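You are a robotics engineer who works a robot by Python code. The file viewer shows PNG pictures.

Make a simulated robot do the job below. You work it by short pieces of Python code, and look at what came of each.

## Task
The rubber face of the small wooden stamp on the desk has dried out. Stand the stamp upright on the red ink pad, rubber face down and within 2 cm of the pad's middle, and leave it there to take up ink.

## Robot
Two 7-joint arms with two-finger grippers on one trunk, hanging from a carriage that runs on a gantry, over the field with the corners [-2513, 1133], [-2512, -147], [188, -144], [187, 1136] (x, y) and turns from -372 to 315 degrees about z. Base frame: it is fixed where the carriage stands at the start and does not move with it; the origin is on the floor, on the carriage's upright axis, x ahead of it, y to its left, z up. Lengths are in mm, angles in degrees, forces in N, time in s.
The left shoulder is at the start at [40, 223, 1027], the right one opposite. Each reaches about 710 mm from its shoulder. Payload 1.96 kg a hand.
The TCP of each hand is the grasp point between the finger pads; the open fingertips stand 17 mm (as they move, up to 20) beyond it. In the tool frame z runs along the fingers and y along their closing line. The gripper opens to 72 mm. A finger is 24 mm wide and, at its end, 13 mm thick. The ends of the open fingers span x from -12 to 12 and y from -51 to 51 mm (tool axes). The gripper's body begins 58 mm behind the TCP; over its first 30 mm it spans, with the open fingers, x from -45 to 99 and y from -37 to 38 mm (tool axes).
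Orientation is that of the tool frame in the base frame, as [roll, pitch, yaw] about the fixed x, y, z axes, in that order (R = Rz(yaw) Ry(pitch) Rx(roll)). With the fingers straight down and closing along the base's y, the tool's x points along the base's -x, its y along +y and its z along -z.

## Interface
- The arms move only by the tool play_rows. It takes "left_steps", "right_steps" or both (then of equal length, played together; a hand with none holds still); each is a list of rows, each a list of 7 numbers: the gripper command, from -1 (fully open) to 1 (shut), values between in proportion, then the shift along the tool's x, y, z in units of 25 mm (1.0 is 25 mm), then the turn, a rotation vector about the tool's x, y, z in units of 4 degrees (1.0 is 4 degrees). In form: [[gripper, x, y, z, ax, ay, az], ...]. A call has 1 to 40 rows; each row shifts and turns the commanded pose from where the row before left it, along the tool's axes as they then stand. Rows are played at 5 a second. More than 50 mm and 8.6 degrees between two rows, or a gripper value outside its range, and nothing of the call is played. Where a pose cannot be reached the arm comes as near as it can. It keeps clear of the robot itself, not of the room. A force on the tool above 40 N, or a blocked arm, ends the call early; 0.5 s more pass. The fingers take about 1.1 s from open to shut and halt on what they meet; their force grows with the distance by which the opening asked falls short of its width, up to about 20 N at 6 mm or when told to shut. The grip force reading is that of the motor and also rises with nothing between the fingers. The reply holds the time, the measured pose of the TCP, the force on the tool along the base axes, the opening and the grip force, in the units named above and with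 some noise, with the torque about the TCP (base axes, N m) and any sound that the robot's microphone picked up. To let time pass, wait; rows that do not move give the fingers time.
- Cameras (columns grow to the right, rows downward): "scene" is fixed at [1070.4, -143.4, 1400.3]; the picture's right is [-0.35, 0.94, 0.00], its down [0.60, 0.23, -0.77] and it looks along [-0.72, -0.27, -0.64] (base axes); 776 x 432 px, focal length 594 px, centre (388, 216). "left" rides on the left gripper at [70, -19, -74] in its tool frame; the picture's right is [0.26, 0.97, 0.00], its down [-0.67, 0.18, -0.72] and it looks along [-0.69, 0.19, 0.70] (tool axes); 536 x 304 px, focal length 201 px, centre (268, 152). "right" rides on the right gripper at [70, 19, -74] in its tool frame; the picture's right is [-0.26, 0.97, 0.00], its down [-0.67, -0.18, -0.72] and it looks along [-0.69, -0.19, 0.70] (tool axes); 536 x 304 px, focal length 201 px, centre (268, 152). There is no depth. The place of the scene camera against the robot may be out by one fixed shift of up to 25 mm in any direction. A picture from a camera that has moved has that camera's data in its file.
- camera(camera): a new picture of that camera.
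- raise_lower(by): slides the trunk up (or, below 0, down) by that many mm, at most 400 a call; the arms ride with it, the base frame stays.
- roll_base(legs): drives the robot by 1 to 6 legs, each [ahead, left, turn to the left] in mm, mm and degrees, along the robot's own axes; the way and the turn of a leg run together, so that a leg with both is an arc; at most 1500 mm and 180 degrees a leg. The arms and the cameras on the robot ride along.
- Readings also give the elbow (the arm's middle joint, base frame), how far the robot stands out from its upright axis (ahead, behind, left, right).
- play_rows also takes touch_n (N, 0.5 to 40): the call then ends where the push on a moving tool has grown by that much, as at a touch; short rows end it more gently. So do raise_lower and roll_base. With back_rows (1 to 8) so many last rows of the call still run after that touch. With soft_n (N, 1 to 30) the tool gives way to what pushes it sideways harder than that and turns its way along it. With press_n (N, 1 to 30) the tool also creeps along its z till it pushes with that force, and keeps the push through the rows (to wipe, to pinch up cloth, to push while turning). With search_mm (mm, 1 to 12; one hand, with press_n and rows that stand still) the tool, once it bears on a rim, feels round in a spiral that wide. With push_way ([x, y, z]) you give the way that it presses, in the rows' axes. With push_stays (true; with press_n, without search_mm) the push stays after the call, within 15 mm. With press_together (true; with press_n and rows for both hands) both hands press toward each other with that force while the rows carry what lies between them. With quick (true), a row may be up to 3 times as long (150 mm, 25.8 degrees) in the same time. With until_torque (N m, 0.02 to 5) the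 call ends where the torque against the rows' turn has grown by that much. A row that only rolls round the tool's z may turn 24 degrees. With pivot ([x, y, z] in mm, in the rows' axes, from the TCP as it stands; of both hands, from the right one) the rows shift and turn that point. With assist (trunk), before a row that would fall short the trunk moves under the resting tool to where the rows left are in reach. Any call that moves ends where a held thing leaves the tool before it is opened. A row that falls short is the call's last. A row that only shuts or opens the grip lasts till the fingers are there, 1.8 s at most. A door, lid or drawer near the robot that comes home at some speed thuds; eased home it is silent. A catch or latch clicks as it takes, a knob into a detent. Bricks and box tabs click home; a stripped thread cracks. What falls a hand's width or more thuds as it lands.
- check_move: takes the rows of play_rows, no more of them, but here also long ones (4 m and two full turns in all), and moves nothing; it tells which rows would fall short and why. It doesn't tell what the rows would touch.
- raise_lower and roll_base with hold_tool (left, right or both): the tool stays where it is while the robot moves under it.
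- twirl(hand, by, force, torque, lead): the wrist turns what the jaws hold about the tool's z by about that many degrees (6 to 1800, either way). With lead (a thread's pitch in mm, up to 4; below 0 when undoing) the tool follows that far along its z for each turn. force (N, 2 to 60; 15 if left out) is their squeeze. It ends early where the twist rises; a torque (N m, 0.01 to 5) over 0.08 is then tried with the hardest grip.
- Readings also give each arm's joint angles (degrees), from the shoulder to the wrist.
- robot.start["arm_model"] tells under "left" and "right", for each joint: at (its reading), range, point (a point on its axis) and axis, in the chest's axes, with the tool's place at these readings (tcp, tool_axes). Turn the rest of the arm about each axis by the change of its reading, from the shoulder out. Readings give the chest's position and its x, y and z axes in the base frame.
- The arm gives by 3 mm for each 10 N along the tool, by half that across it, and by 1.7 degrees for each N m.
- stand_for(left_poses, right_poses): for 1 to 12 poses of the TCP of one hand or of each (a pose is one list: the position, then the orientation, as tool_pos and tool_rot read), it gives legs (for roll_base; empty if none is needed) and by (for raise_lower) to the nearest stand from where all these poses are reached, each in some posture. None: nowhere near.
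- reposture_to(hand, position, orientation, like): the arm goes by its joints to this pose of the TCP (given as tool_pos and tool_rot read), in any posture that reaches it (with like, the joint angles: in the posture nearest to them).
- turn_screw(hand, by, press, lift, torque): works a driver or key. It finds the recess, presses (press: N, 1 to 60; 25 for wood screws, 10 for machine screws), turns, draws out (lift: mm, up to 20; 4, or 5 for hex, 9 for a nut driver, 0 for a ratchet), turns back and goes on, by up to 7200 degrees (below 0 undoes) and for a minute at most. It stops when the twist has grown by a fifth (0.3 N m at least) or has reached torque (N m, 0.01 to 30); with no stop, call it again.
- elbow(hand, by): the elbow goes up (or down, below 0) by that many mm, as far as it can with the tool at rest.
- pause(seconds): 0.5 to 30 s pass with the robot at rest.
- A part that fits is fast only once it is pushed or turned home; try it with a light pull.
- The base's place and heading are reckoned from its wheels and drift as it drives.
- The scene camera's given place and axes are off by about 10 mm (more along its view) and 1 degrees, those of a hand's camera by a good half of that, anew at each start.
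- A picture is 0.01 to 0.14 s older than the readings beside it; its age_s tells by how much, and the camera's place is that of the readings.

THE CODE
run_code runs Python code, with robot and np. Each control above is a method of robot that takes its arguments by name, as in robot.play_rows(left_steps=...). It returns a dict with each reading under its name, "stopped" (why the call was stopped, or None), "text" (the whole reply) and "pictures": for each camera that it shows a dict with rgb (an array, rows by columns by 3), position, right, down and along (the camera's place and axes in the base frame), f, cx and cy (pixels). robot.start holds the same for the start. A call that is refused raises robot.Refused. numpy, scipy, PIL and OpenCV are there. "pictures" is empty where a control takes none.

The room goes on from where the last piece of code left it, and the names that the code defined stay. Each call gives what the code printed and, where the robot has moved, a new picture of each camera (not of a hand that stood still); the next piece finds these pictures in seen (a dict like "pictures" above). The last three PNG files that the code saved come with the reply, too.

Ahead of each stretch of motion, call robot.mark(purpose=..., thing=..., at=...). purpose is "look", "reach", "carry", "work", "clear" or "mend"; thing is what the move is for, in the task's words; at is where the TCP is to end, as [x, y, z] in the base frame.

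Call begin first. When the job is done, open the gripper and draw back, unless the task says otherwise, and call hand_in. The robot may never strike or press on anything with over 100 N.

Request:
begin()

```text
The code runs in /workdir/runs/start0.
time_s: 0.0
left_tool_pos: [249.2, -47.5, 932.4]
left_tool_rot: [-179.9, 0.0, 180.0]
left_wrist_force: [-0.1, 0.2, 0.1]
left_moment: [0.05, 0.0, -0.05]
left_width: 72.2
left_finger_force: 0.0
left_joint angles: [137.6, -5.2, 80.8, 105.5, 60.9, -41.4, 27.9]
left_elbow: [216.2, 171.1, 1210.1]
right_tool_pos: [305.2, -328.3, 935.1]
right_tool_rot: [-179.9, -0.1, -180.0]
right_wrist_force: [1.0, 0.4, -0.5]
right_moment: [-0.01, -0.02, 0.0]
right_width: 72.1
right_finger_force: 0.1
right_joint angles: [169.5, 0.0, -25.1, 124.8, -6.4, -45.5, -20.2]
right_elbow: [110.1, -233.6, 1281.6]
trunk travel left (down, up): [-350.0, 490.0]
robot x, y, heading: [2.9, -3.2, -0.0]
stands out: [351.0, 94.0, 278.0, 381.0]
chest position: [-0.0, -0.1, 1026.9]
chest axes: [[1.0, 0.0, 0.0], [0.0, 1.0, 0.0], [0.0, 0.0, 1.0]]
at 0 s; pictures: scene, right, left
```

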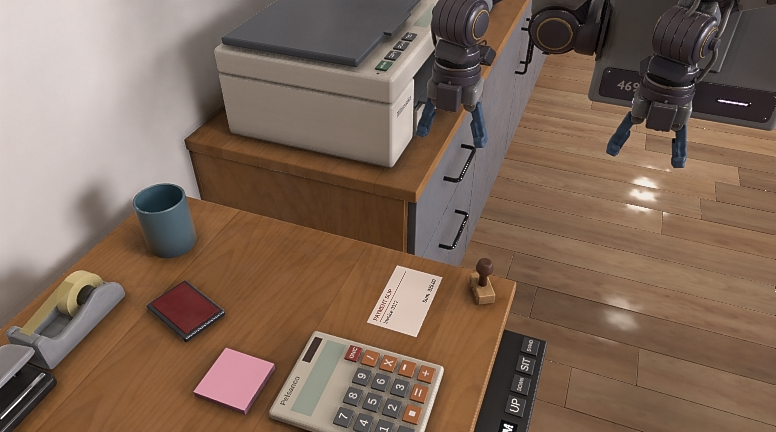

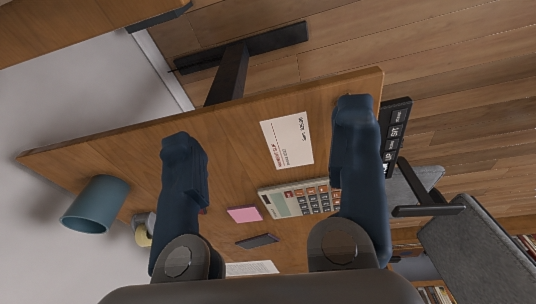

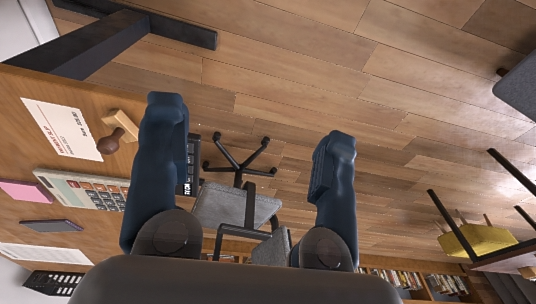

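```python
from PIL import Image
import pprint
S=robot.start
for k,v in S.items():
    if k not in('pictures','text'): print(k, v)
for c,p in S['pictures'].items():
    print(c,{k:v for k,v in p.items() if k!='rgb'})
def crop(p,box,s,name):
    im=Image.fromarray(np.asarray(p['rgb']).astype(np.uint8)).crop(box)
    im=im.resize((im.width*s,im.height*s),Image.BICUBIC); im.save(name)
P=S['pictures']
crop(P['scene'],(440,235,540,325),10,'a.png')
crop(P['scene'],(130,260,250,360),8,'b.png')
crop(P['left'],(60,80,180,180),8,'c.png')
```

```text
stopped None
time_s 0.0
left_tool_pos [249.2, -47.5, 932.4]
left_tool_rot [-179.9, 0.0, 180.0]
left_wrist_force [-0.1, 0.2, 0.1]
left_moment [0.05, 0.0, -0.05]
left_width 72.2
left_finger_force 0.0
left_joint angles [137.6, -5.2, 80.8, 105.5, 60.9, -41.4, 27.9]
left_elbow [216.2, 171.1, 1210.1]
right_tool_pos [305.2, -328.3, 935.1]
right_tool_rot [-179.9, -0.1, -180.0]
right_wrist_force [1.0, 0.4, -0.5]
right_moment [-0.01, -0.02, 0.0]
right_width 72.1
right_finger_force 0.1
right_joint angles [169.5, 0.0, -25.1, 124.8, -6.4, -45.5, -20.2]
right_elbow [110.1, -233.6, 1281.6]
trunk travel left (down, up) [-350.0, 490.0]
robot x, y, heading [2.9, -3.2, -0.0]
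stands out [351.0, 94.0, 278.0, 381.0]
chest position [-0.0, -0.1, 1026.9]
chest axes [[1.0, 0.0, 0.0], [0.0, 1.0, 0.0], [0.0, 0.0, 1.0]]
arm_model {'left': {'at': [137.58, -5.19, 80.77, 105.54, 60.88, -41.44, 27.88], 'range': [[-66.0, 170.0], [-23.0, 147.0], [-147.0, 147.0], [2.0, 144.0], [-84.0, 84.0], [-115.0, 115.0], [-172.0, 172.0]], 'point': [[40.0, 157.9, 0.0], [40.0, 222.7, 0.0], [92.5, 215.6, 57.5], [216.7, 171.8, 186.8], [209.8, -26.2, 130.8], [250.4, -47.6, 78.7], [250.4, -47.7, 23.7]], 'axis': [[0.0, -1.0, 0.0], [-0.7382, 0.0, 0.6746], [-0.6718, 0.0904, -0.7352], [0.7384, 0.1597, -0.6552], [0.6629, -0.3504, 0.6617], [-0.4676, -0.884, 0.0003], [0.0003, 0.0002, 1.0]], 'slides': [False, False, False, False, False, False, False], 'tcp': [250.4, -47.7, -94.3], 'tool_axes': [[-1.0, -0.0001, 0.0003], [-0.0001, 1.0, -0.0002], [-0.0003, -0.0002, -1.0]]}, 'right': {'at': [169.53, -0.03, -25.1, 124.84, -6.37, -45.5, -20.19], 'range': [[-66.0, 170.0], [-23.0, 147.0], [-147.0, 147.0], [2.0, 144.0], [-84.0, 84.0], [-115.0, 115.0], [-172.0, 172.0]], 'point': [[40.0, -157.9, 0.0], [40.0, -222.7, 0.0], [54.2, -222.6, 76.9], [112.1, -234.3, 251.7], [258.3, -312.1, 129.4], [304.7, -329.2, 80.7], [304.7, -329.2, 25.7]], 'axis': [[0.0, -1.0, 0.0], [0.9833, 0.0, -0.1818], [0.1818, 0.0004, 0.9833], [0.4171, 0.9056, -0.0775], [-0.6579, 0.242, -0.7132], [-0.345, -0.9386, -0.0002], [0.0, 0.0003, -1.0]], 'slides': [False, False, False, False, False, False, False], 'tcp': [304.7, -329.2, -92.3], 'tool_axes': [[-1.0, -0.0001, 0.0], [-0.0001, 1.0, 0.0003], [0.0, 0.0003, -1.0]]}}
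scene {'position': array([1070.4, -143.4, 1400.3]), 'right': array([-0.3541,  0.9352,  0.    ]), 'down': array([ 0.5951,  0.2253, -0.7715]), 'along': array([-0.7215, -0.2732, -0.6363]), 'f': 593.5, 'cx': 388.0, 'cy': 216.0, 'age_s': 0.079}
right {'position': array([ 233.6, -309.9, 1009.6]), 'right': array([ 2.609e-01,  9.654e-01, -5.000e-04]), 'down': array([ 0.6745, -0.182 ,  0.7155]), 'along': array([ 0.6907, -0.187 , -0.6986]), 'f': 201.0, 'cx': 268.0, 'cy': 152.0, 'age_s': 0.088}
left {'position': array([ 180.6,  -65.5, 1007.2]), 'right': array([-2.616e-01,  9.652e-01, -1.000e-04]), 'down': array([0.6752, 0.183 , 0.7146]), 'along': array([ 0.6897,  0.1869, -0.6995]), 'f': 201.0, 'cx': 268.0, 'cy': 152.0, 'age_s': 0.069}
at 0 s; pictures: a.png, b.png, c.png
```

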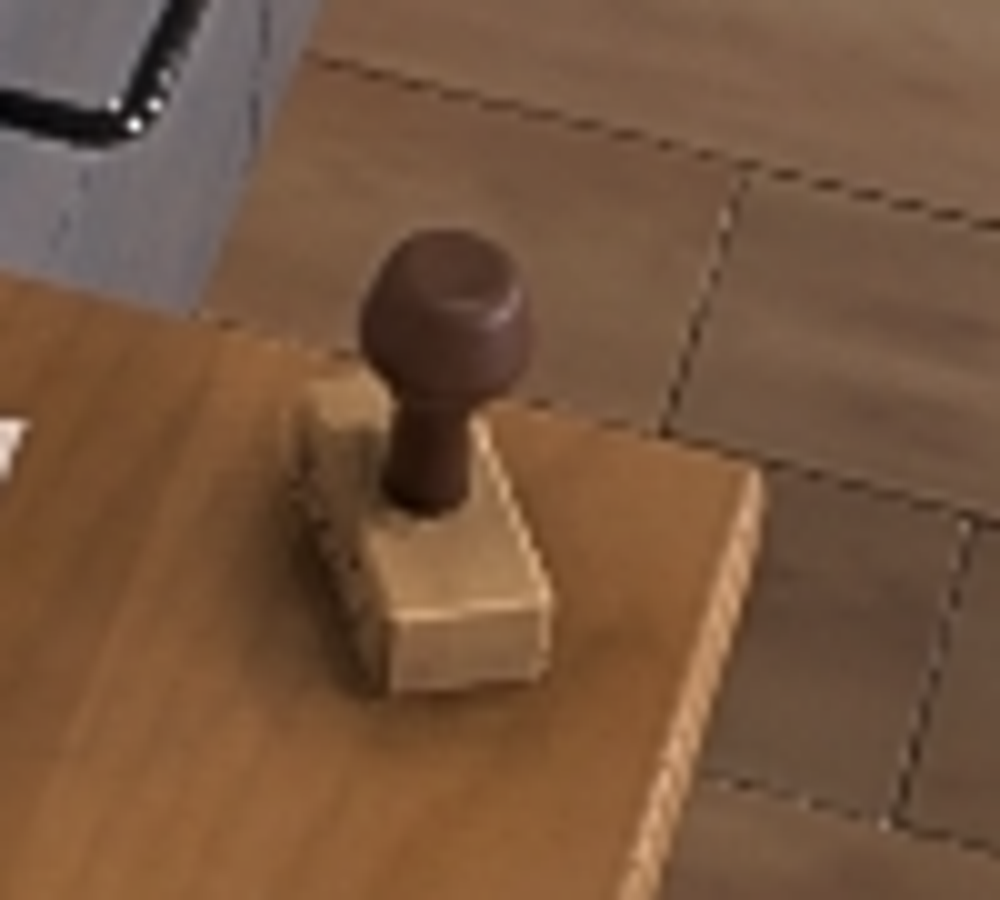

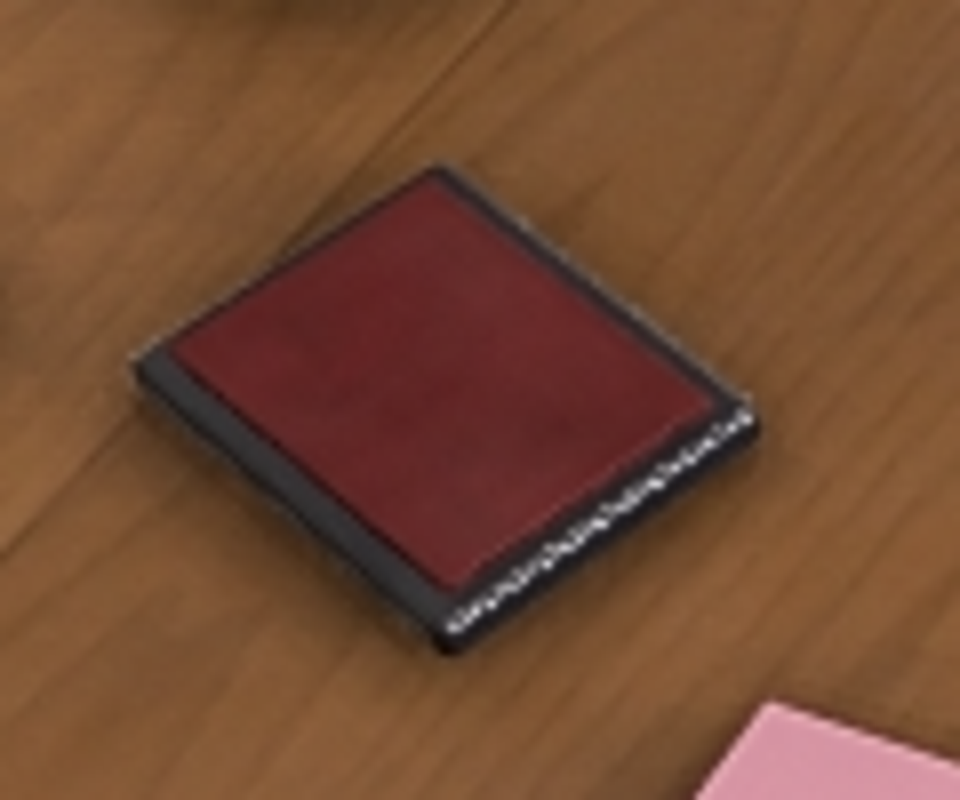

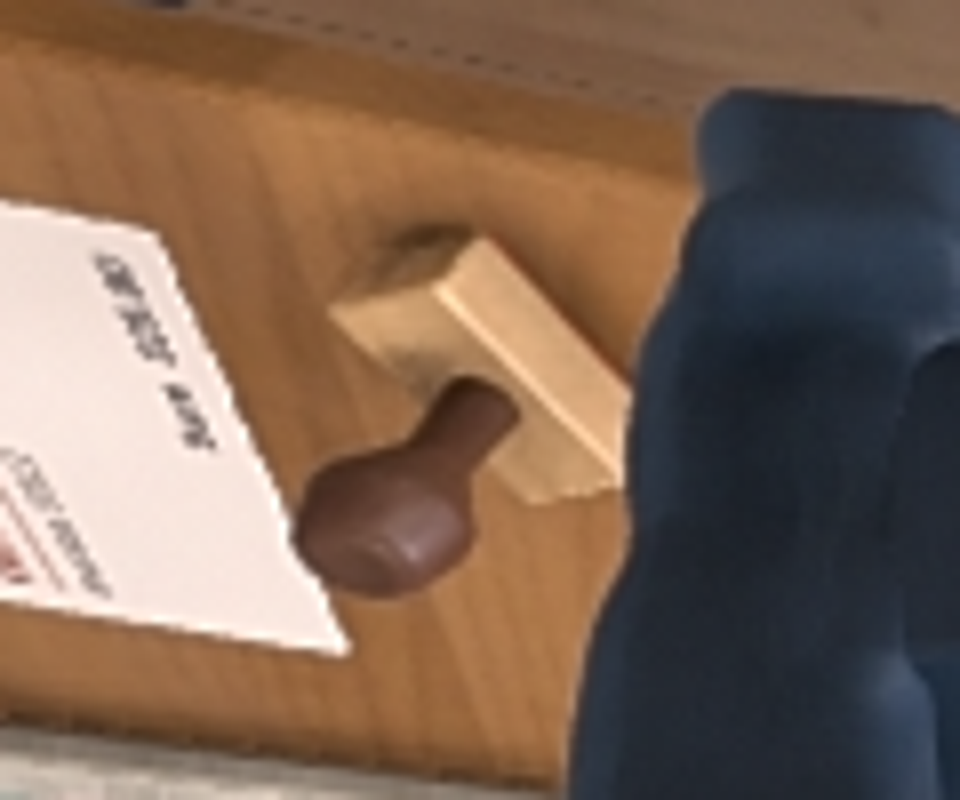

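```python
crop(P['scene'],(350,250,470,350),8,'a.png')
crop(P['right'],(190,80,400,260),5,'b.png')
crop(P['left'],(0,80,150,240),6,'c.png')
```

```text
at 0 s; pictures: a.png, b.png, c.png
```

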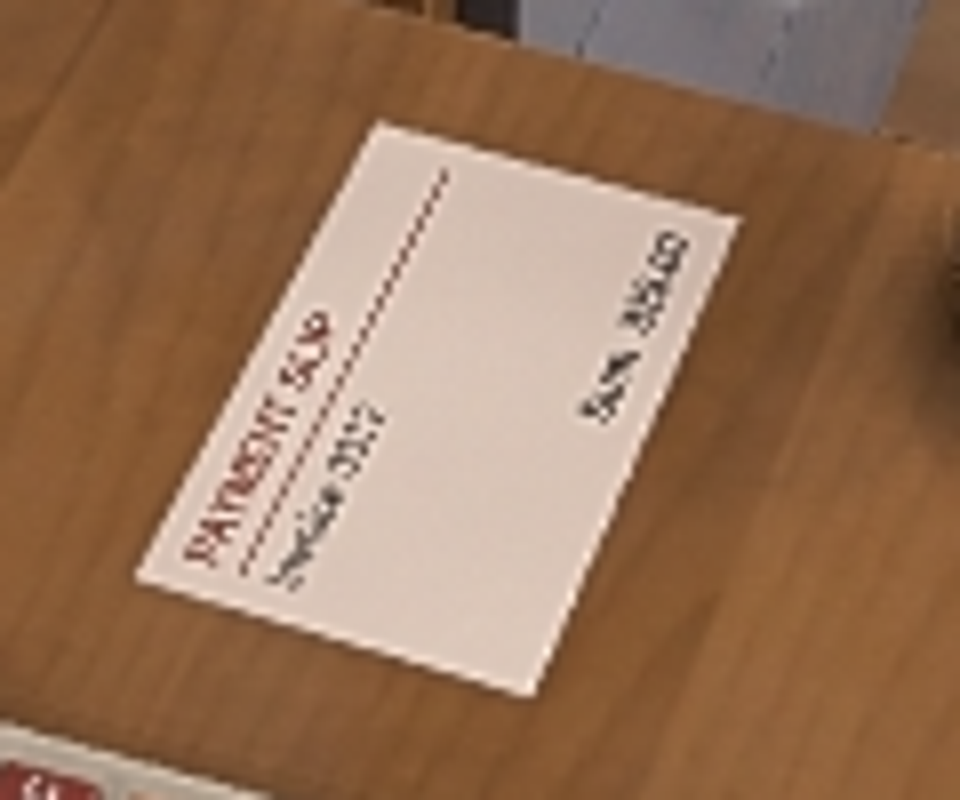

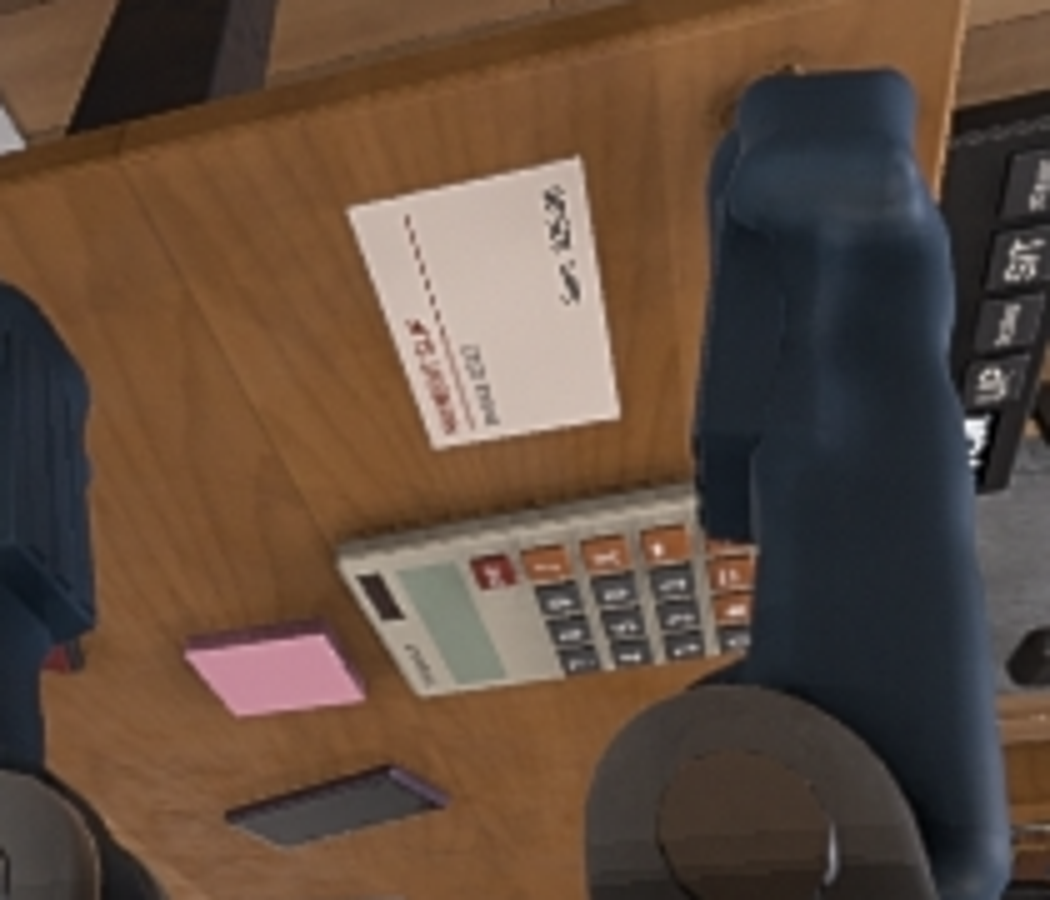

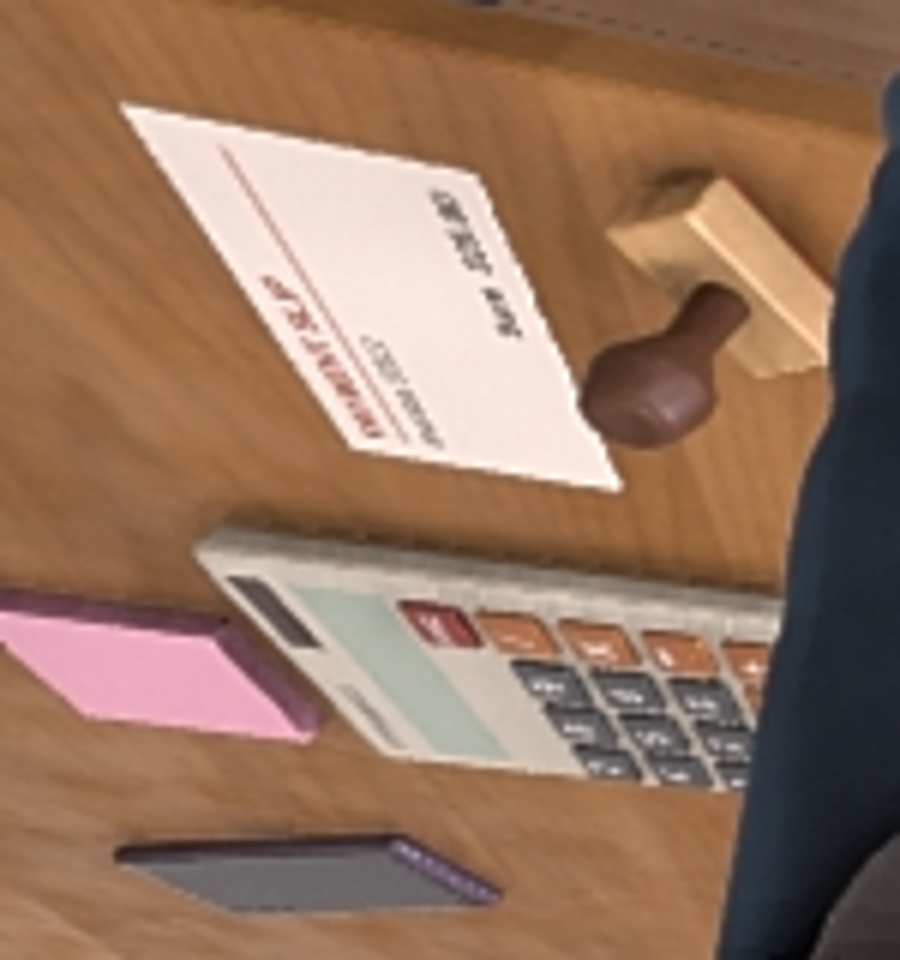

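```python
np.set_printoptions(precision=1,suppress=True,linewidth=150)
def ray(p,uv):
    d=np.array(p['along'])+np.array(p['right'])*(uv[0]-p['cx'])/p['f']+np.array(p['down'])*(uv[1]-p['cy'])/p['f']
    return np.array(p['position'],float),d/np.linalg.norm(d)
def tri(obs):
    A=np.zeros((3,3));b=np.zeros(3);R=[]
    for p,uv in obs:
        o,d=ray(p,uv);M=np.eye(3)-np.outer(d,d);A+=M;b+=M@o;R.append((o,M))
    x=np.linalg.solve(A,b)
    return x,[round(np.linalg.norm(M@(x-o)),1) for o,M in R]
def onz(p,uv,z):
    o,d=ray(p,uv);return o+d*(z-o[2])/d[2]
def proj(p,x):
    v=np.array(x)-p['position'];z=v@p['along']
    return np.array([p['cx']+p['f']*(v@p['right'])/z,p['cy']+p['f']*(v@p['down'])/z])
def cv(o,s,pts): return [(o[0]+x/s,o[1]+y/s) for x,y in pts]
sc=cv((350,250),8,[(379,120),(743,217),(535,697),(134,578)])
ri=cv((190,80),5,[(347,209),(579,156),(621,417),(435,449)])
le=cv((0,80),6,[(119,102),(478,175),(624,491),(353,448)])
for a,b,c in zip(sc,ri,le):
    print('LR',tri([(P['right'],b),(P['left'],c)]),'SL',tri([(P['scene'],a),(P['left'],c)]),'SR',tri([(P['scene'],a),(P['right'],b)]))
# stamp
st_s=cv((440,235),10,[(455,262),(447,320),(390,617),(550,597),(308,385),(390,694),(547,680)])
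st_l=cv((60,80),8,[(372,560),(385,522),(527,503),(625,487),(328,312),(437,285),(482,237)])
print('knob top',tri([(P['scene'],st_s[0]),(P['left'],st_l[0])]))
print('knob c',tri([(P['scene'],st_s[1]),(P['left'],st_l[1])]))
for i in (2,3,4): print(tri([(P['scene'],st_s[i]),(P['left'],st_l[i])]))
```

```text
LR (array([ 424.4, -376.2,  743.6]), [np.float64(0.0), np.float64(0.0)]) SL (array([ 426.9, -373.9,  740. ]), [np.float64(4.6), np.float64(4.6)]) SR (array([ 427.8, -374.1,  737.6]), [np.float64(3.5), np.float64(3.5)])
LR (array([ 424.8, -299.8,  743.1]), [np.float64(0.7), np.float64(0.7)]) SL (array([ 428.2, -298. ,  740. ]), [np.float64(3.9), np.float64(3.9)]) SR (array([ 428.1, -297.4,  736.6]), [np.float64(2.4), np.float64(2.4)])
LR (array([ 551.8, -300. ,  743.9]), [np.float64(0.2), np.float64(0.2)]) SL (array([ 555.1, -298.2,  740.6]), [np.float64(3.9), np.float64(3.9)]) SR (array([ 556.6, -297.3,  739.5]), [np.float64(2.6), np.float64(2.6)])
LR (array([ 551.6, -376.7,  744. ]), [np.float64(0.4), np.float64(0.4)]) SL (array([ 554.2, -374.6,  740.5]), [np.float64(4.3), np.float64(4.3)]) SR (array([ 556. , -374.3,  739.7]), [np.float64(3.5), np.float64(3.5)])
knob top (array([ 438. , -233.4,  803.2]), [np.float64(2.2), np.float64(2.2)])
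knob c (array([ 438.7, -234.6,  793.1]), [np.float64(3.8), np.float64(3.8)])
(array([ 466.8, -232.6,  758.6]), [np.float64(3.5), np.float64(3.5)])
(array([ 455.6, -211.5,  759.4]), [np.float64(3.4), np.float64(3.4)])
(array([ 422.9, -256.9,  758. ]), [np.float64(4.6), np.float64(4.6)])
at 0 s; pictures: none, as the robot has not moved
```

```python
from scipy.optimize import least_squares
from scipy.spatial.transform import Rotation as Rot
pts=[tri([(P['right'],b),(P['left'],c)])[0] for b,c in zip(ri,le)]
# pink pad top corners
pk_s=[(225.5,347.5),(274.5,363.5),(245,408),(193.5,390)]
crop(P['scene'],(180,320,340,432),6,'a.png')
crop(P['right'],(0,130,240,280),4,'b.png')
def adj(p,x):
    q=dict(p);R=Rot.from_rotvec(np.radians(x[3:6])).as_matrix()
    q['position']=p['position']+x[:3]
    for k in('right','down','along'): q[k]=R@p[k]
    return q
def res(x):
    q=adj(P['scene'],x)
    r=[(proj(q,X)-uv)/0.5 for X,uv in zip(pts,sc)]
    return np.concatenate(r+[x[:3]/12,x[3:]/0.7])
x=least_squares(res,np.zeros(6)).x;print(x,res(x))
SC=adj(P['scene'],x)
for i in range(5): print(tri([(SC,st_s[i]),(P['left'],st_l[i])]))
pad=cv((130,260),8,[(433,178),(718,405),(453,590),(170,352)])
for z in (750,755):
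    c=np.array([onz(SC,u,z) for u in pad]);print(c,c.mean(0))
for n,u,z in [('cup base',(173,243),743),('cuptop',(160,198),835),('desk corner',(516,281),743),('desk corner2',(187,196),743),('tape',(120,290),760),('printer',(395,165),780)]:
    print(n,onz(SC,u,z))
```

```text
[-1.6 -1.5  6.3 -0.3  0.1  0. ] [-0.3 -0.1  0.3  0.3  0.2 -0.1 -0.2 -0.1 -0.1 -0.1  0.5 -0.4  0.1  0. ]
(array([ 434.4, -235. ,  806.7]), [np.float64(1.6), np.float64(1.6)])
(array([ 435.2, -236.2,  796.8]), [np.float64(0.0), np.float64(0.0)])
(array([ 463.2, -234.3,  762.2]), [np.float64(0.1), np.float64(0.1)])
(array([ 451.9, -213.2,  763.1]), [np.float64(0.1), np.float64(0.1)])
(array([ 419.8, -258.6,  761.8]), [np.float64(0.6), np.float64(0.6)])
[[ 581.5 -667.8  750. ]
 [ 611.6 -584.2  750. ]
 [ 664.9 -603.8  750. ]
 [ 636.2 -686.5  750. ]] [ 623.5 -635.6  750. ]
[[ 585.2 -663.8  755. ]
 [ 615.1 -580.8  755. ]
 [ 667.9 -600.3  755. ]
 [ 639.5 -682.4  755. ]] [ 626.9 -631.8  755. ]
cup base [ 506.1 -745.9  743. ]
cuptop [ 502.4 -747.4  835. ]
desk corner [ 392.7 -191.4  743. ]
desk corner2 [ 388.8 -801.5  743. ]
tape [ 636.1 -740.   760. ]
printer [ 211.3 -458.8  780. ]
at 0 s; pictures: a.png, b.png
```

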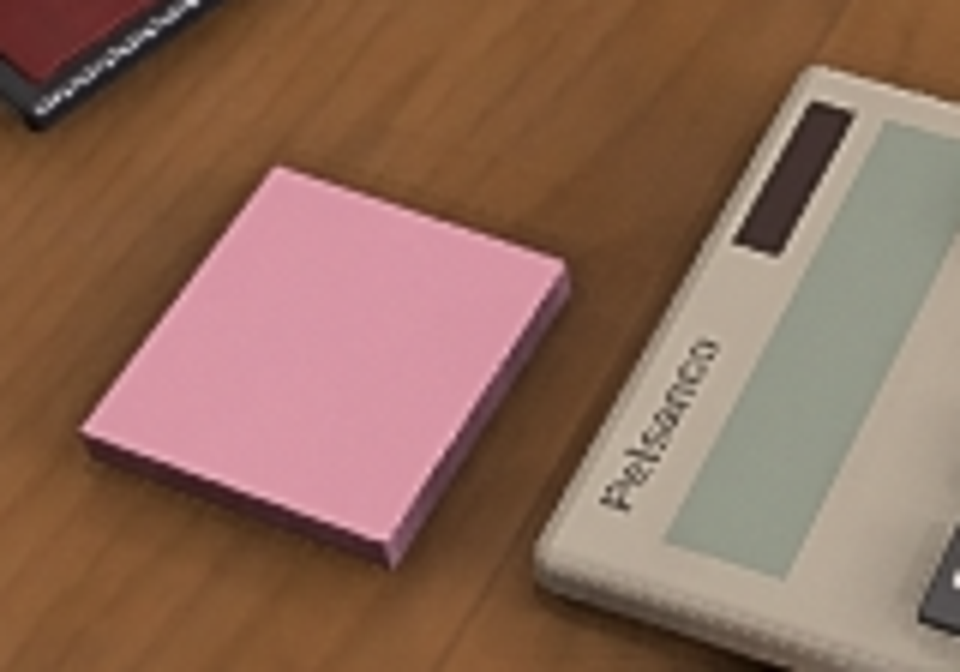

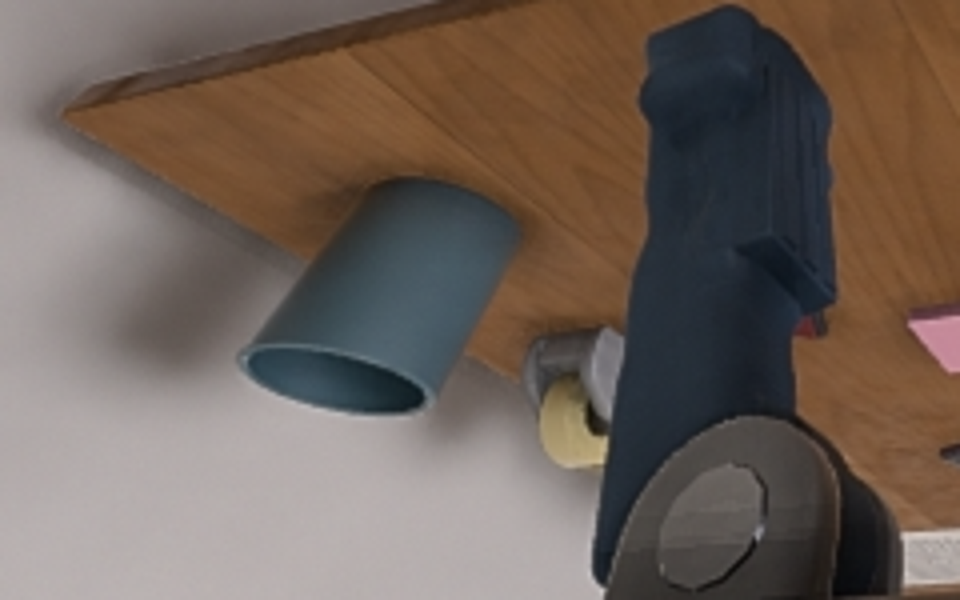

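```python
crop(P['scene'],(170,0,570,280),3,'a.png')
for u in [(466,262),(500,175),(545,60)]: print('floor line',onz(SC,u,0))
def ony(p,uv,y):
    o,d=ray(p,uv);return o+d*(y-o[1])/d[1]
def onx(p,uv,x):
    o,d=ray(p,uv);return o+d*(x-o[0])/d[0]
for z in (600,650,700,750): print(z,onz(SC,(415,195),z),onz(SC,(186,139),z),onz(SC,(393,167),z),onz(SC,(231,133),z))
def pose(p,psi): return list(p)+[180,0,180+psi]
print(robot.stand_for(right_poses=[pose([625,-634,805],0),pose([625,-634,880],0)]))
print(robot.stand_for(right_poses=[pose([625,-634,805],0),pose([625,-634,880],0),pose([435,-236,795],-40),pose([435,-236,860],-40)]))
```

```text
floor line [-394.1 -420.9    0. ]
floor line [-938.4 -423.8    0. ]
floor line [-2095.1  -429.6     0. ]
600 [  60.2 -466.1  600. ] [   41.6 -1089.    600. ] [ -25.5 -550.5  600. ] [ -23.7 -997.1  600. ]
650 [ 122.8 -446.2  650. ] [  105.3 -1030.4   650. ] [  42.3 -525.4  650. ] [  44.1 -944.2  650. ]
700 [ 185.3 -426.3  700. ] [ 168.9 -971.9  700. ] [ 110.1 -500.2  700. ] [ 111.8 -891.4  700. ]
750 [ 247.8 -406.4  750. ] [ 232.6 -913.4  750. ] [ 178.  -475.1  750. ] [ 179.5 -838.6  750. ]
{'stopped': None, 'text': 'legs: [[188.2, -141.2, 0.0], [0.0, 0.0, 30.0]]\nby: 0.0', 'legs': [[188.2, -141.2, 0.0], [0.0, 0.0, 30.0]], 'by': 0.0, 'pictures': {}}
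{'stopped': None, 'text': 'legs: [[149.3, -141.2, 0.0], [0.0, 0.0, 15.0]]\nby: 0.0', 'legs': [[149.3, -141.2, 0.0], [0.0, 0.0, 15.0]], 'by': 0.0, 'pictures': {}}
at 0 s; pictures: scene, a.png
```

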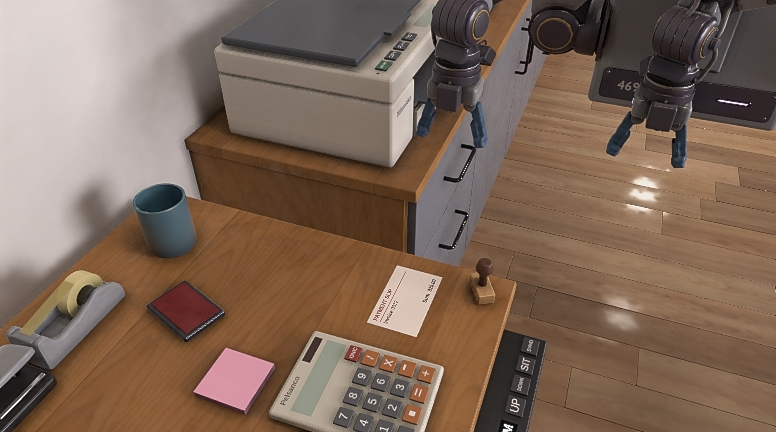

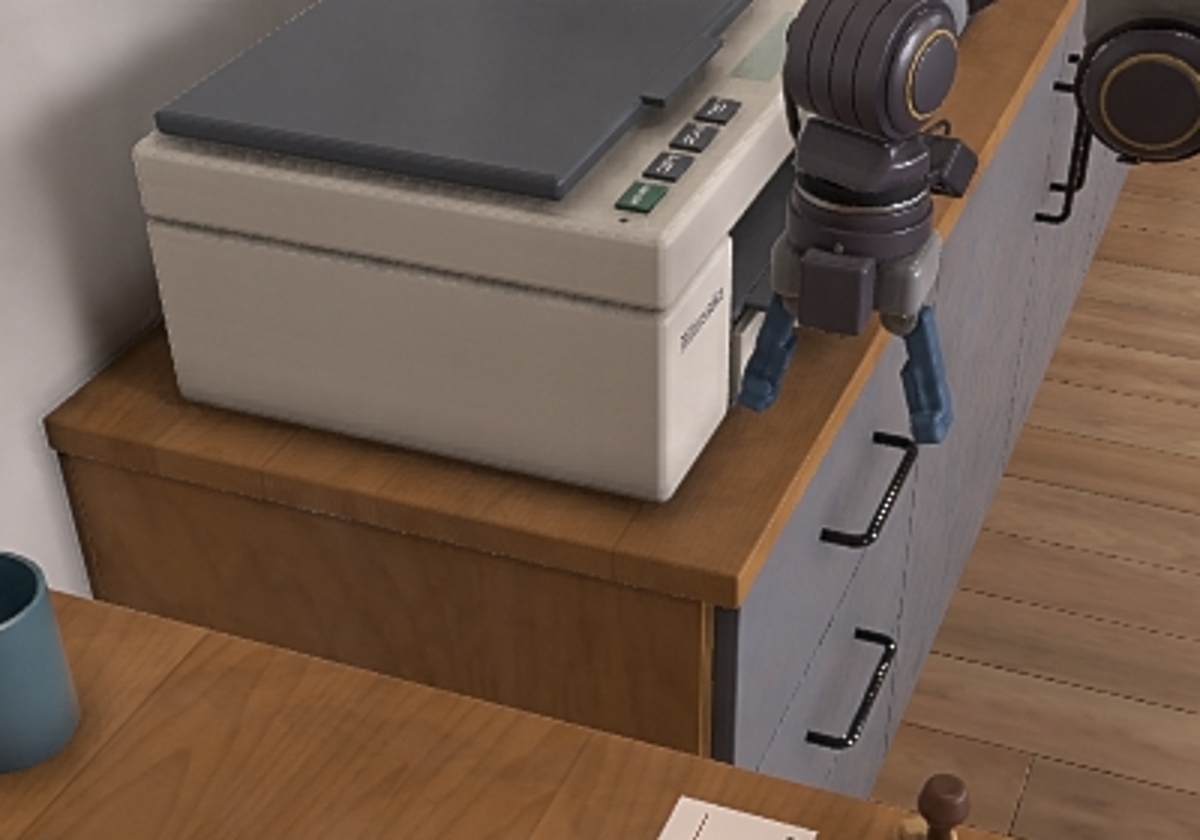

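```python
def Rof(rpy): return Rot.from_euler('xyz',rpy,degrees=True)
def Rpsi(psi): return Rof([180,0,180+psi])
def rows_from(p0,R0,poses):
    rows=[];p=np.array(p0,float);R=R0
    for g,q,Q in poses:
        d=R.inv().apply(np.array(q)-p)/25
        w=np.degrees((R.inv()*Q).as_rotvec())/4
        rows.append([float(g)]+list(map(float,d))+list(map(float,w)));p=np.array(q,float);R=Q
    return rows
def bez(ctrl,t):
    c=[np.array(x,float) for x in ctrl]
    while len(c)>1: c=[a*(1-t)+b*t for a,b in zip(c[:-1],c[1:])]
    return c[0]
def path(ctrl,R0,R1,g0,g1,n,rot_from=0.0):
    out=[];w=(R0.inv()*R1).as_rotvec()
    for i in range(1,n+1):
        s=i/n;t=0.5*s+0.5*(3*s*s-2*s**3)
        tr=max(0,(t-rot_from)/(1-rot_from))
        out.append((g0+(g1-g0)*t,bez(ctrl,t),R0*Rot.from_rotvec(w*tr)))
    return out
p0=np.array(S['right_tool_pos']);R0=Rof(S['right_tool_rot'])
A=path([p0,[425,-243,925],[435,-236,852]],R0,Rpsi(-40),-1,-0.7,9)
B=path([[435,-236,852],[435,-236,795]],Rpsi(-40),Rpsi(-40),-0.7,-0.5,3)
C=path([[435,-236,795],[435,-236,890],[438,-330,875],[442,-496,870]],Rpsi(-40),Rpsi(0),1,1,12,0.1)
D=path([[442,-496,870],[442,-496,803]],Rpsi(0),Rpsi(0),1,1,3)
rows=rows_from(p0,R0,A+B+C+D)
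print(np.round(np.array(rows),2))
print(robot.check_move(right_steps=rows)['text'])
```

```text
[[-1.  -0.7  0.5  0.1 -0.  -0.   0.7]
 [-0.9 -0.8  0.7  0.1 -0.  -0.   1. ]
 [-0.9 -0.8  0.8  0.2 -0.  -0.   1.2]
 [-0.9 -0.7  0.8  0.3 -0.  -0.   1.3]
 [-0.8 -0.5  0.7  0.5 -0.  -0.   1.4]
 [-0.8 -0.3  0.6  0.5 -0.  -0.   1.3]
 [-0.8 -0.2  0.4  0.6 -0.  -0.   1.2]
 [-0.7 -0.1  0.2  0.5 -0.  -0.   1. ]
 [-0.7 -0.   0.1  0.4 -0.  -0.   0.7]
 [-0.6 -0.  -0.   0.7 -0.  -0.  -0. ]
 [-0.6 -0.  -0.   0.9  0.   0.   0. ]
 [-0.5 -0.  -0.   0.7  0.   0.   0. ]
 [ 1.  -0.  -0.  -0.6  0.   0.   0. ]
 [ 1.  -0.1 -0.1 -0.6  0.   0.  -0.2]
 [ 1.  -0.2 -0.2 -0.6 -0.   0.  -0.9]
 [ 1.  -0.3 -0.4 -0.5  0.   0.  -1. ]
 [ 1.  -0.4 -0.6 -0.4  0.   0.  -1.1]
 [ 1.  -0.5 -0.9 -0.3 -0.   0.  -1.1]
 [ 1.  -0.5 -1.1 -0.1 -0.   0.  -1.1]
 [ 1.  -0.5 -1.3 -0.  -0.   0.  -1.1]
 [ 1.  -0.4 -1.4  0.  -0.   0.  -1. ]
 [ 1.  -0.3 -1.4  0.1  0.   0.  -0.9]
 [ 1.  -0.1 -1.3  0.1 -0.   0.  -0.8]
 [ 1.  -0.1 -1.   0.   0.   0.  -0.6]
 [ 1.   0.  -0.   0.8  0.  -0.   0. ]
 [ 1.   0.  -0.   1.1  0.   0.   0. ]
 [ 1.   0.  -0.   0.8  0.   0.   0. ]]
every row is in reach
at 0 s; pictures: scene
```

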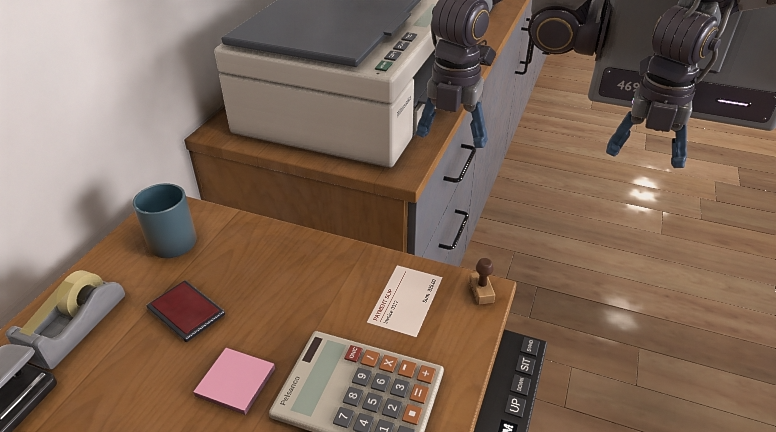

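```python
robot.mark(purpose="reach",thing="wooden stamp",at=[435,-236,795])
r=robot.play_rows(right_steps=rows_from(p0,R0,A))
print(r['text'])
```

```text
time_s: 2.9
left_tool_pos: [249.3, -47.5, 932.4]
left_tool_rot: [-179.9, 0.0, 180.0]
left_wrist_force: [0.1, -0.4, 0.7]
left_moment: [-0.03, 0.03, -0.01]
left_width: 72.2
left_finger_force: 0.0
left_joint angles: [137.6, -5.2, 80.8, 105.5, 60.9, -41.4, 27.9]
left_elbow: [216.2, 171.1, 1210.1]
right_tool_pos: [433.5, -236.4, 852.9]
right_tool_rot: [179.9, 0.0, 140.1]
right_wrist_force: [-0.8, 0.0, 1.3]
right_moment: [0.02, 0.0, 0.0]
right_width: 60.8
right_finger_force: 0.0
right_joint angles: [139.9, 2.9, 0.5, 97.2, 3.3, -42.5, 36.2]
right_elbow: [227.5, -239.2, 1207.4]
right joints allow a turn about the tool's z of: [170.0, -240.0]
trunk travel left (down, up): [-350.0, 490.0]
robot x, y, heading: [2.9, -3.2, -0.0]
stands out: [480.0, 94.0, 278.0, 282.0]
chest position: [-0.0, -0.1, 1026.9]
chest axes: [[1.0, 0.0, 0.0], [0.0, 1.0, 0.0], [0.0, 0.0, 1.0]]
at 3 s; pictures: scene, right
```

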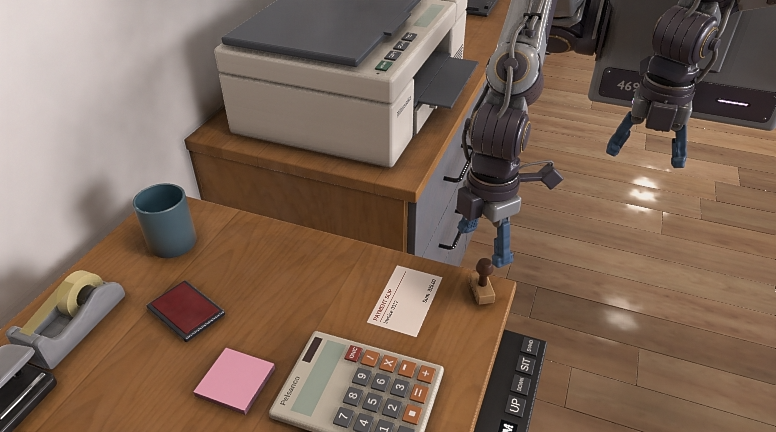

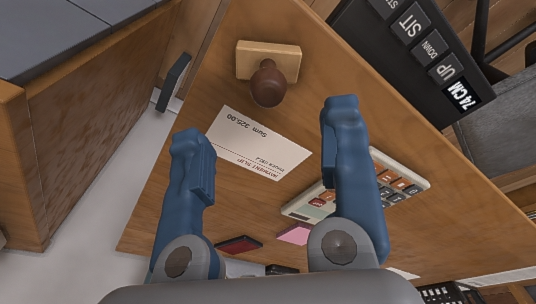

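```python
P1=dict(seen)
crop(P1['right'],(220,25,320,125),9,'a.png')
crop(P1['right'],(200,200,330,280),8,'b.png')
print(proj(P1['right'],[435.2,-236.2,796.8]),proj(P1['right'],[434.4,-235,806.7]))
print({k:v for k,v in P1['right'].items() if k!='rgb'})
```

```text
[270.1  93.5] [270.3  99. ]
{'position': array([ 391.8, -177. ,  927.1]), 'right': array([0.8, 0.6, 0. ]), 'down': array([ 0.4, -0.6,  0.7]), 'along': array([ 0.4, -0.6, -0.7]), 'f': 201.0, 'cx': 268.0, 'cy': 152.0, 'age_s': 0.082}
at 3 s; pictures: a.png, b.png
```

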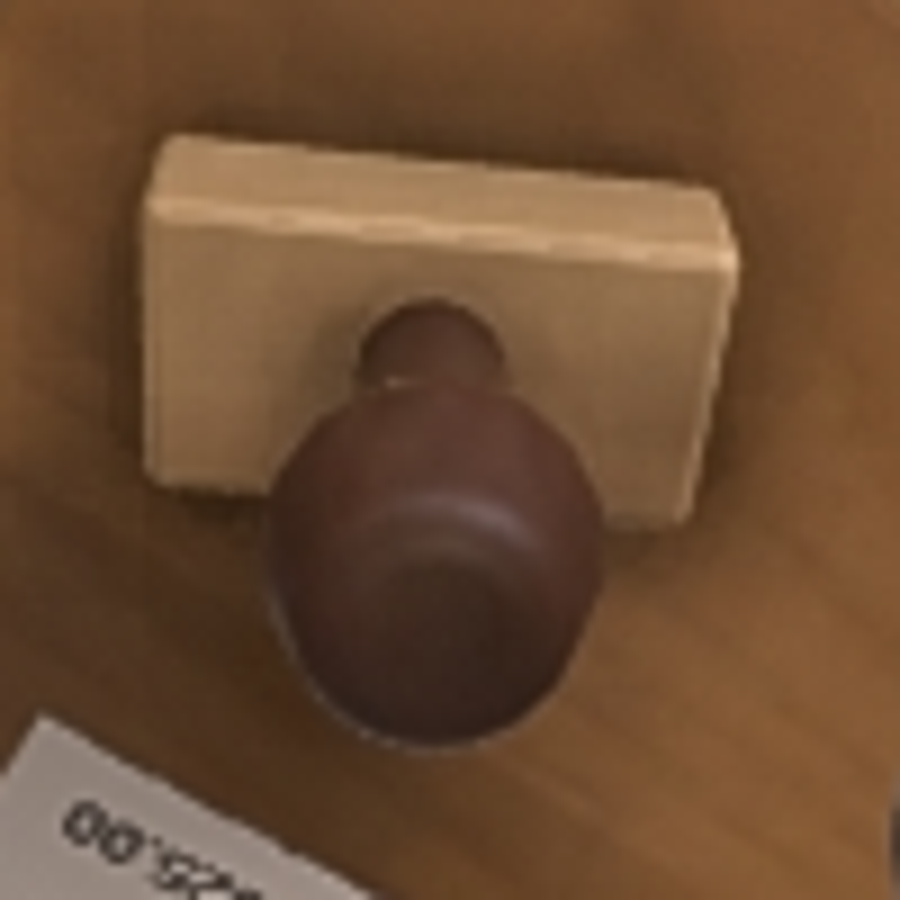

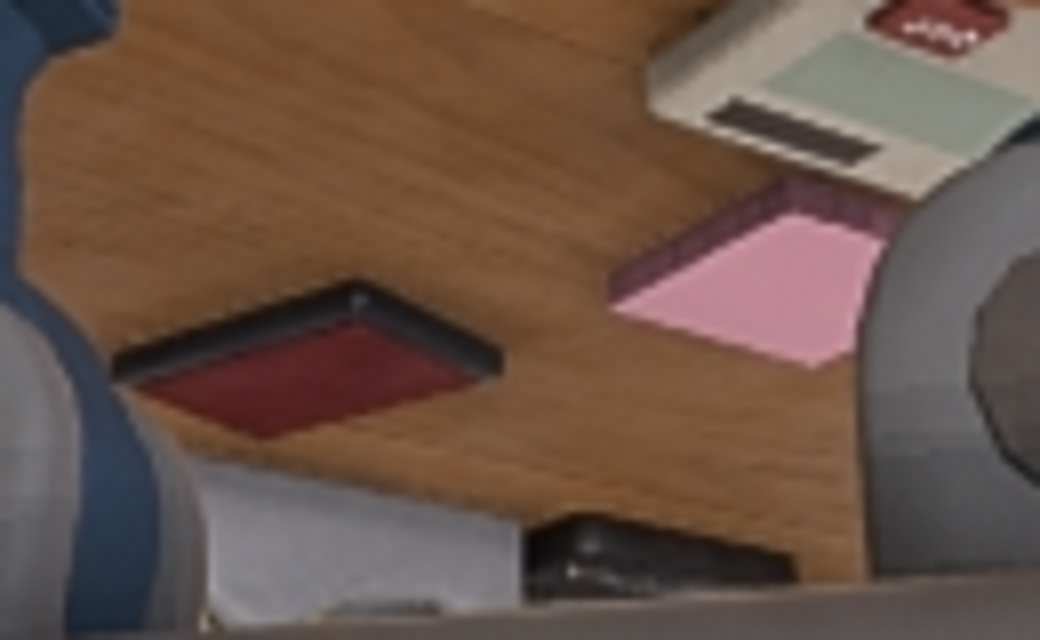

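```python
st_r=cv((220,25),9,[(440,622),(436,550),(690,527),(740,257),(145,485),(143,203),(170,135)])
for i in range(7):
    print(i,'R+L',tri([(P1['right'],st_r[i]),(P['left'],st_l[i])]),'R+S',tri([(P1['right'],st_r[i]),(SC,st_s[i])]) if i<5 else '')
for z in (758,762):
    c=np.array([onz(P1['right'],st_r[i],z) for i in (2,3,5,4)]);print(c,c.mean(0))
crop(P1['right'],(195,95,325,195),8,'a.png')
pad_r=cv((200,200),8,[(130,388),(350,320),(475,378),(262,440)])
for a,b in zip(pad,pad_r): print(tri([(SC,a),(P1['right'],b)]))
```

```text
0 R+L (array([ 430.7, -231.1,  809.4]), [np.float64(0.2), np.float64(0.2)]) R+S (array([ 432.1, -235.2,  804.6]), [np.float64(1.6), np.float64(1.6)])
1 R+L (array([ 429.2, -231.1,  801.7]), [np.float64(1.0), np.float64(1.0)]) R+S (array([ 432. , -235.4,  793. ]), [np.float64(1.4), np.float64(1.4)])
2 R+L (array([ 457.9, -230.1,  766.9]), [np.float64(0.8), np.float64(0.8)]) R+S (array([ 461.3, -233.3,  759.6]), [np.float64(1.5), np.float64(1.5)])
3 R+L (array([ 444.6, -208.5,  769.9]), [np.float64(0.6), np.float64(0.6)]) R+S (array([ 448.5, -211.9,  759.2]), [np.float64(1.8), np.float64(1.8)])
4 R+L (array([ 414.2, -254.7,  767.6]), [np.float64(0.0), np.float64(0.0)]) R+S (array([ 415.7, -259.1,  757.5]), [np.float64(0.4), np.float64(0.4)])
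5 R+L (array([ 402.4, -233.6,  767.7]), [np.float64(0.3), np.float64(0.3)]) R+S 
6 R+L (array([ 402.5, -233.1,  752.3]), [np.float64(0.7), np.float64(0.7)]) R+S 
[[ 462.  -232.3  758. ]
 [ 448.9 -210.3  758. ]
 [ 403.1 -236.7  758. ]
 [ 415.5 -259.3  758. ]] [ 432.4 -234.7  758. ]
[[ 460.3 -231.   762. ]
 [ 447.5 -209.5  762. ]
 [ 402.8 -235.3  762. ]
 [ 415.  -257.4  762. ]] [ 431.4 -233.3  762. ]
(array([ 582.3, -666.9,  752.7]), [np.float64(1.2), np.float64(1.2)])
(array([ 611.4, -584.5,  751.8]), [np.float64(1.5), np.float64(1.5)])
(array([ 665.2, -603.5,  751.8]), [np.float64(0.9), np.float64(0.9)])
(array([ 636.9, -685.4,  753. ]), [np.float64(1.3), np.float64(1.3)])
at 3 s; pictures: a.png
```

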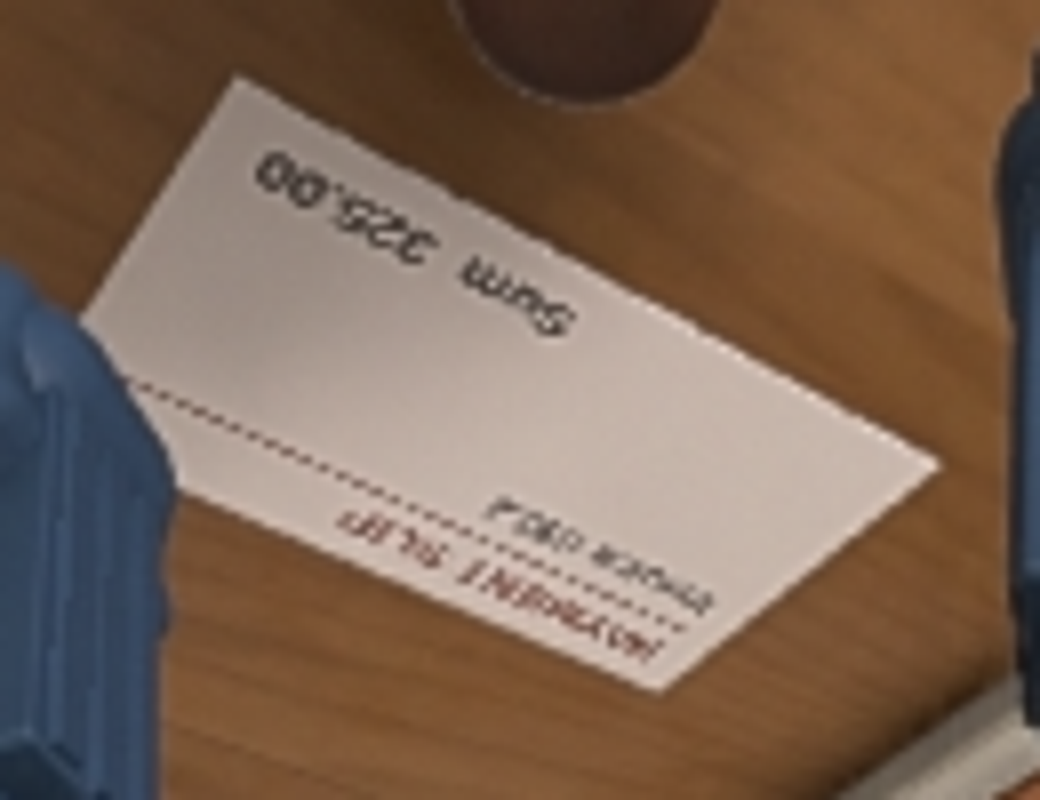

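```python
pp=cv((195,95),8,[(237,73),(944,464),(662,694)])
# views: name -> (pic, camkey, tool rotation)
V={'s':(P['scene'],'s',None),'l':(P['left'],'l',Rof(S['left_tool_rot'])),'r0':(P['right'],'r',R0),'r1':(P1['right'],'r',Rof(r['right_tool_rot']))}
obs={}
for i in range(4): obs['p%d'%i]={'s':sc[i],'l':le[i],'r0':ri[i]}
obs['p1']['r1'],obs['p2']['r1'],obs['p3']['r1']=pp
for i in range(5): obs['k%d'%i]={'s':st_s[i],'l':st_l[i],'r1':st_r[i]}
for i in (5,6): obs['k%d'%i]={'l':st_l[i],'r1':st_r[i]}
for i in range(4): obs['pad%d'%i]={'s':pad[i],'r1':pad_r[i]}
obs['pink0']={'s':cv((180,320),6,[(277,166)])[0],'r0':cv((190,80),5,[(184,652)])[0],'r1':cv((200,200),8,[(610,305)])[0]}
obs['pink1']={'s':cv((180,320),6,[(568,262)])[0],'r0':cv((190,80),5,[(322,634)])[0],'r1':cv((200,200),8,[(795,212)])[0],'l':cv((0,80),6,[(212,638)])[0]}
obs['pink2']={'s':cv((180,320),6,[(390,541)])[0],'r0':cv((190,80),5,[(366,702)])[0],'l':cv((0,80),6,[(308,741)])[0]}
obs['pink3']={'s':cv((180,320),6,[(80,431)])[0],'r0':cv((190,80),5,[(236,716)])[0],'r1':cv((200,200),8,[(815,368)])[0],'l':cv((0,80),6,[(85,716)])[0]}
names=list(obs)
def cam(v,x):
    p,k,R=V[v];i={'s':0,'l':6,'r':12}[k];y=x[i:i+6]
    if R is not None: y=np.r_[R.apply(y[:3]),R.apply(y[3:])]
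    return adj(p,y)
def res2(x):
    C={v:cam(v,x) for v in V};X=x[18:].reshape(-1,3);o=[]
    for n,Xi in zip(names,X):
        for v,uv in obs[n].items(): o.append((proj(C[v],Xi)-uv)/(1.5 if n in('k0','k1') else 0.5))
    o+=[x[:3]/12,x[3:6]/0.7,x[6:9]/3,x[9:12]/0.4,x[12:15]/3,x[15:18]/0.4]
    return np.concatenate(o)
x0=np.r_[np.zeros(18),np.concatenate([tri([(V[v][0],uv) for v,uv in obs[n].items()])[0] for n in names])]
sol=least_squares(res2,x0,loss='soft_l1');X=dict(zip(names,sol.x[18:].reshape(-1,3)));xc=sol.x[:18]
print(np.round(xc,2).reshape(3,6).tolist(),np.sqrt(np.mean(sol.fun**2)))
for n in names: print(n,X[n])
print('block',np.mean([X['k%d'%i] for i in (2,3,4,5)],0),'pad',np.mean([X['pad%d'%i] for i in range(4)],0))
```

```text
[[-2.01, 0.4, 7.6, 0.08, 0.11, 0.12], [-0.36, 1.91, -0.87, -0.15, -0.02, -0.22], [-3.23, 1.94, 1.36, -0.41, 0.01, -0.21]] 0.3927569106450842
p0 [ 424.9 -370.9  745.3]
p1 [ 425.3 -295.   745.1]
p2 [ 551.4 -295.2  745.3]
p3 [ 551.6 -371.3  745.2]
k0 [ 434.8 -230.7  808.5]
k1 [ 434.6 -231.1  798.3]
k2 [ 463.2 -229.4  764.3]
k3 [ 450.8 -208.3  764.8]
k4 [ 419.4 -254.8  763.9]
k5 [ 407.3 -233.6  763.9]
k6 [ 407.6 -232.9  748.1]
pad0 [ 584.9 -659.   753.3]
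pad1 [ 613.5 -577.1  752.7]
pad2 [ 666.8 -596.2  752.6]
pad3 [ 639.2 -677.6  753.3]
pink0 [ 667.9 -531.   752.7]
pink1 [ 668.2 -455.6  753.9]
pink2 [ 743.1 -455.2  754.8]
pink3 [ 743.3 -531.2  753.9]
block [ 435.2 -231.5  764.2] pad [ 626.1 -627.5  753. ]
at 3 s; pictures: none, as the robot has not moved
```

```python
from PIL import ImageDraw
def overlay(p,box,s,sets,name):
    im=Image.fromarray(np.asarray(p['rgb']).astype(np.uint8)).crop(box)
    im=im.resize((im.width*s,im.height*s),Image.BICUBIC);d=ImageDraw.Draw(im)
    for q,Xs,col in sets:
        for Xi in Xs:
            u=(proj(q,Xi)-np.array(box[:2]))*s
            d.ellipse([u[0]-3,u[1]-3,u[0]+3,u[1]+3],fill=col)
    im.save(name)
tp=np.array(r['right_tool_pos']);TR=Rof(r['right_tool_rot'])
F=[tp+TR.apply([a,sg*b,18.5]) for a in(-12,12) for sg in(-1,1) for b in(32,45)]
overlay(P1['right'],(150,70,390,220),5,[(P1['right'],F,'red'),(cam('r1',xc),F,'lime')],'a.png')
overlay(P1['scene'],(440,190,540,310),8,[(SC,F,'red'),(cam('s',xc),F,'lime')],'b.png')
```

```text
at 3 s; pictures: a.png, b.png
```

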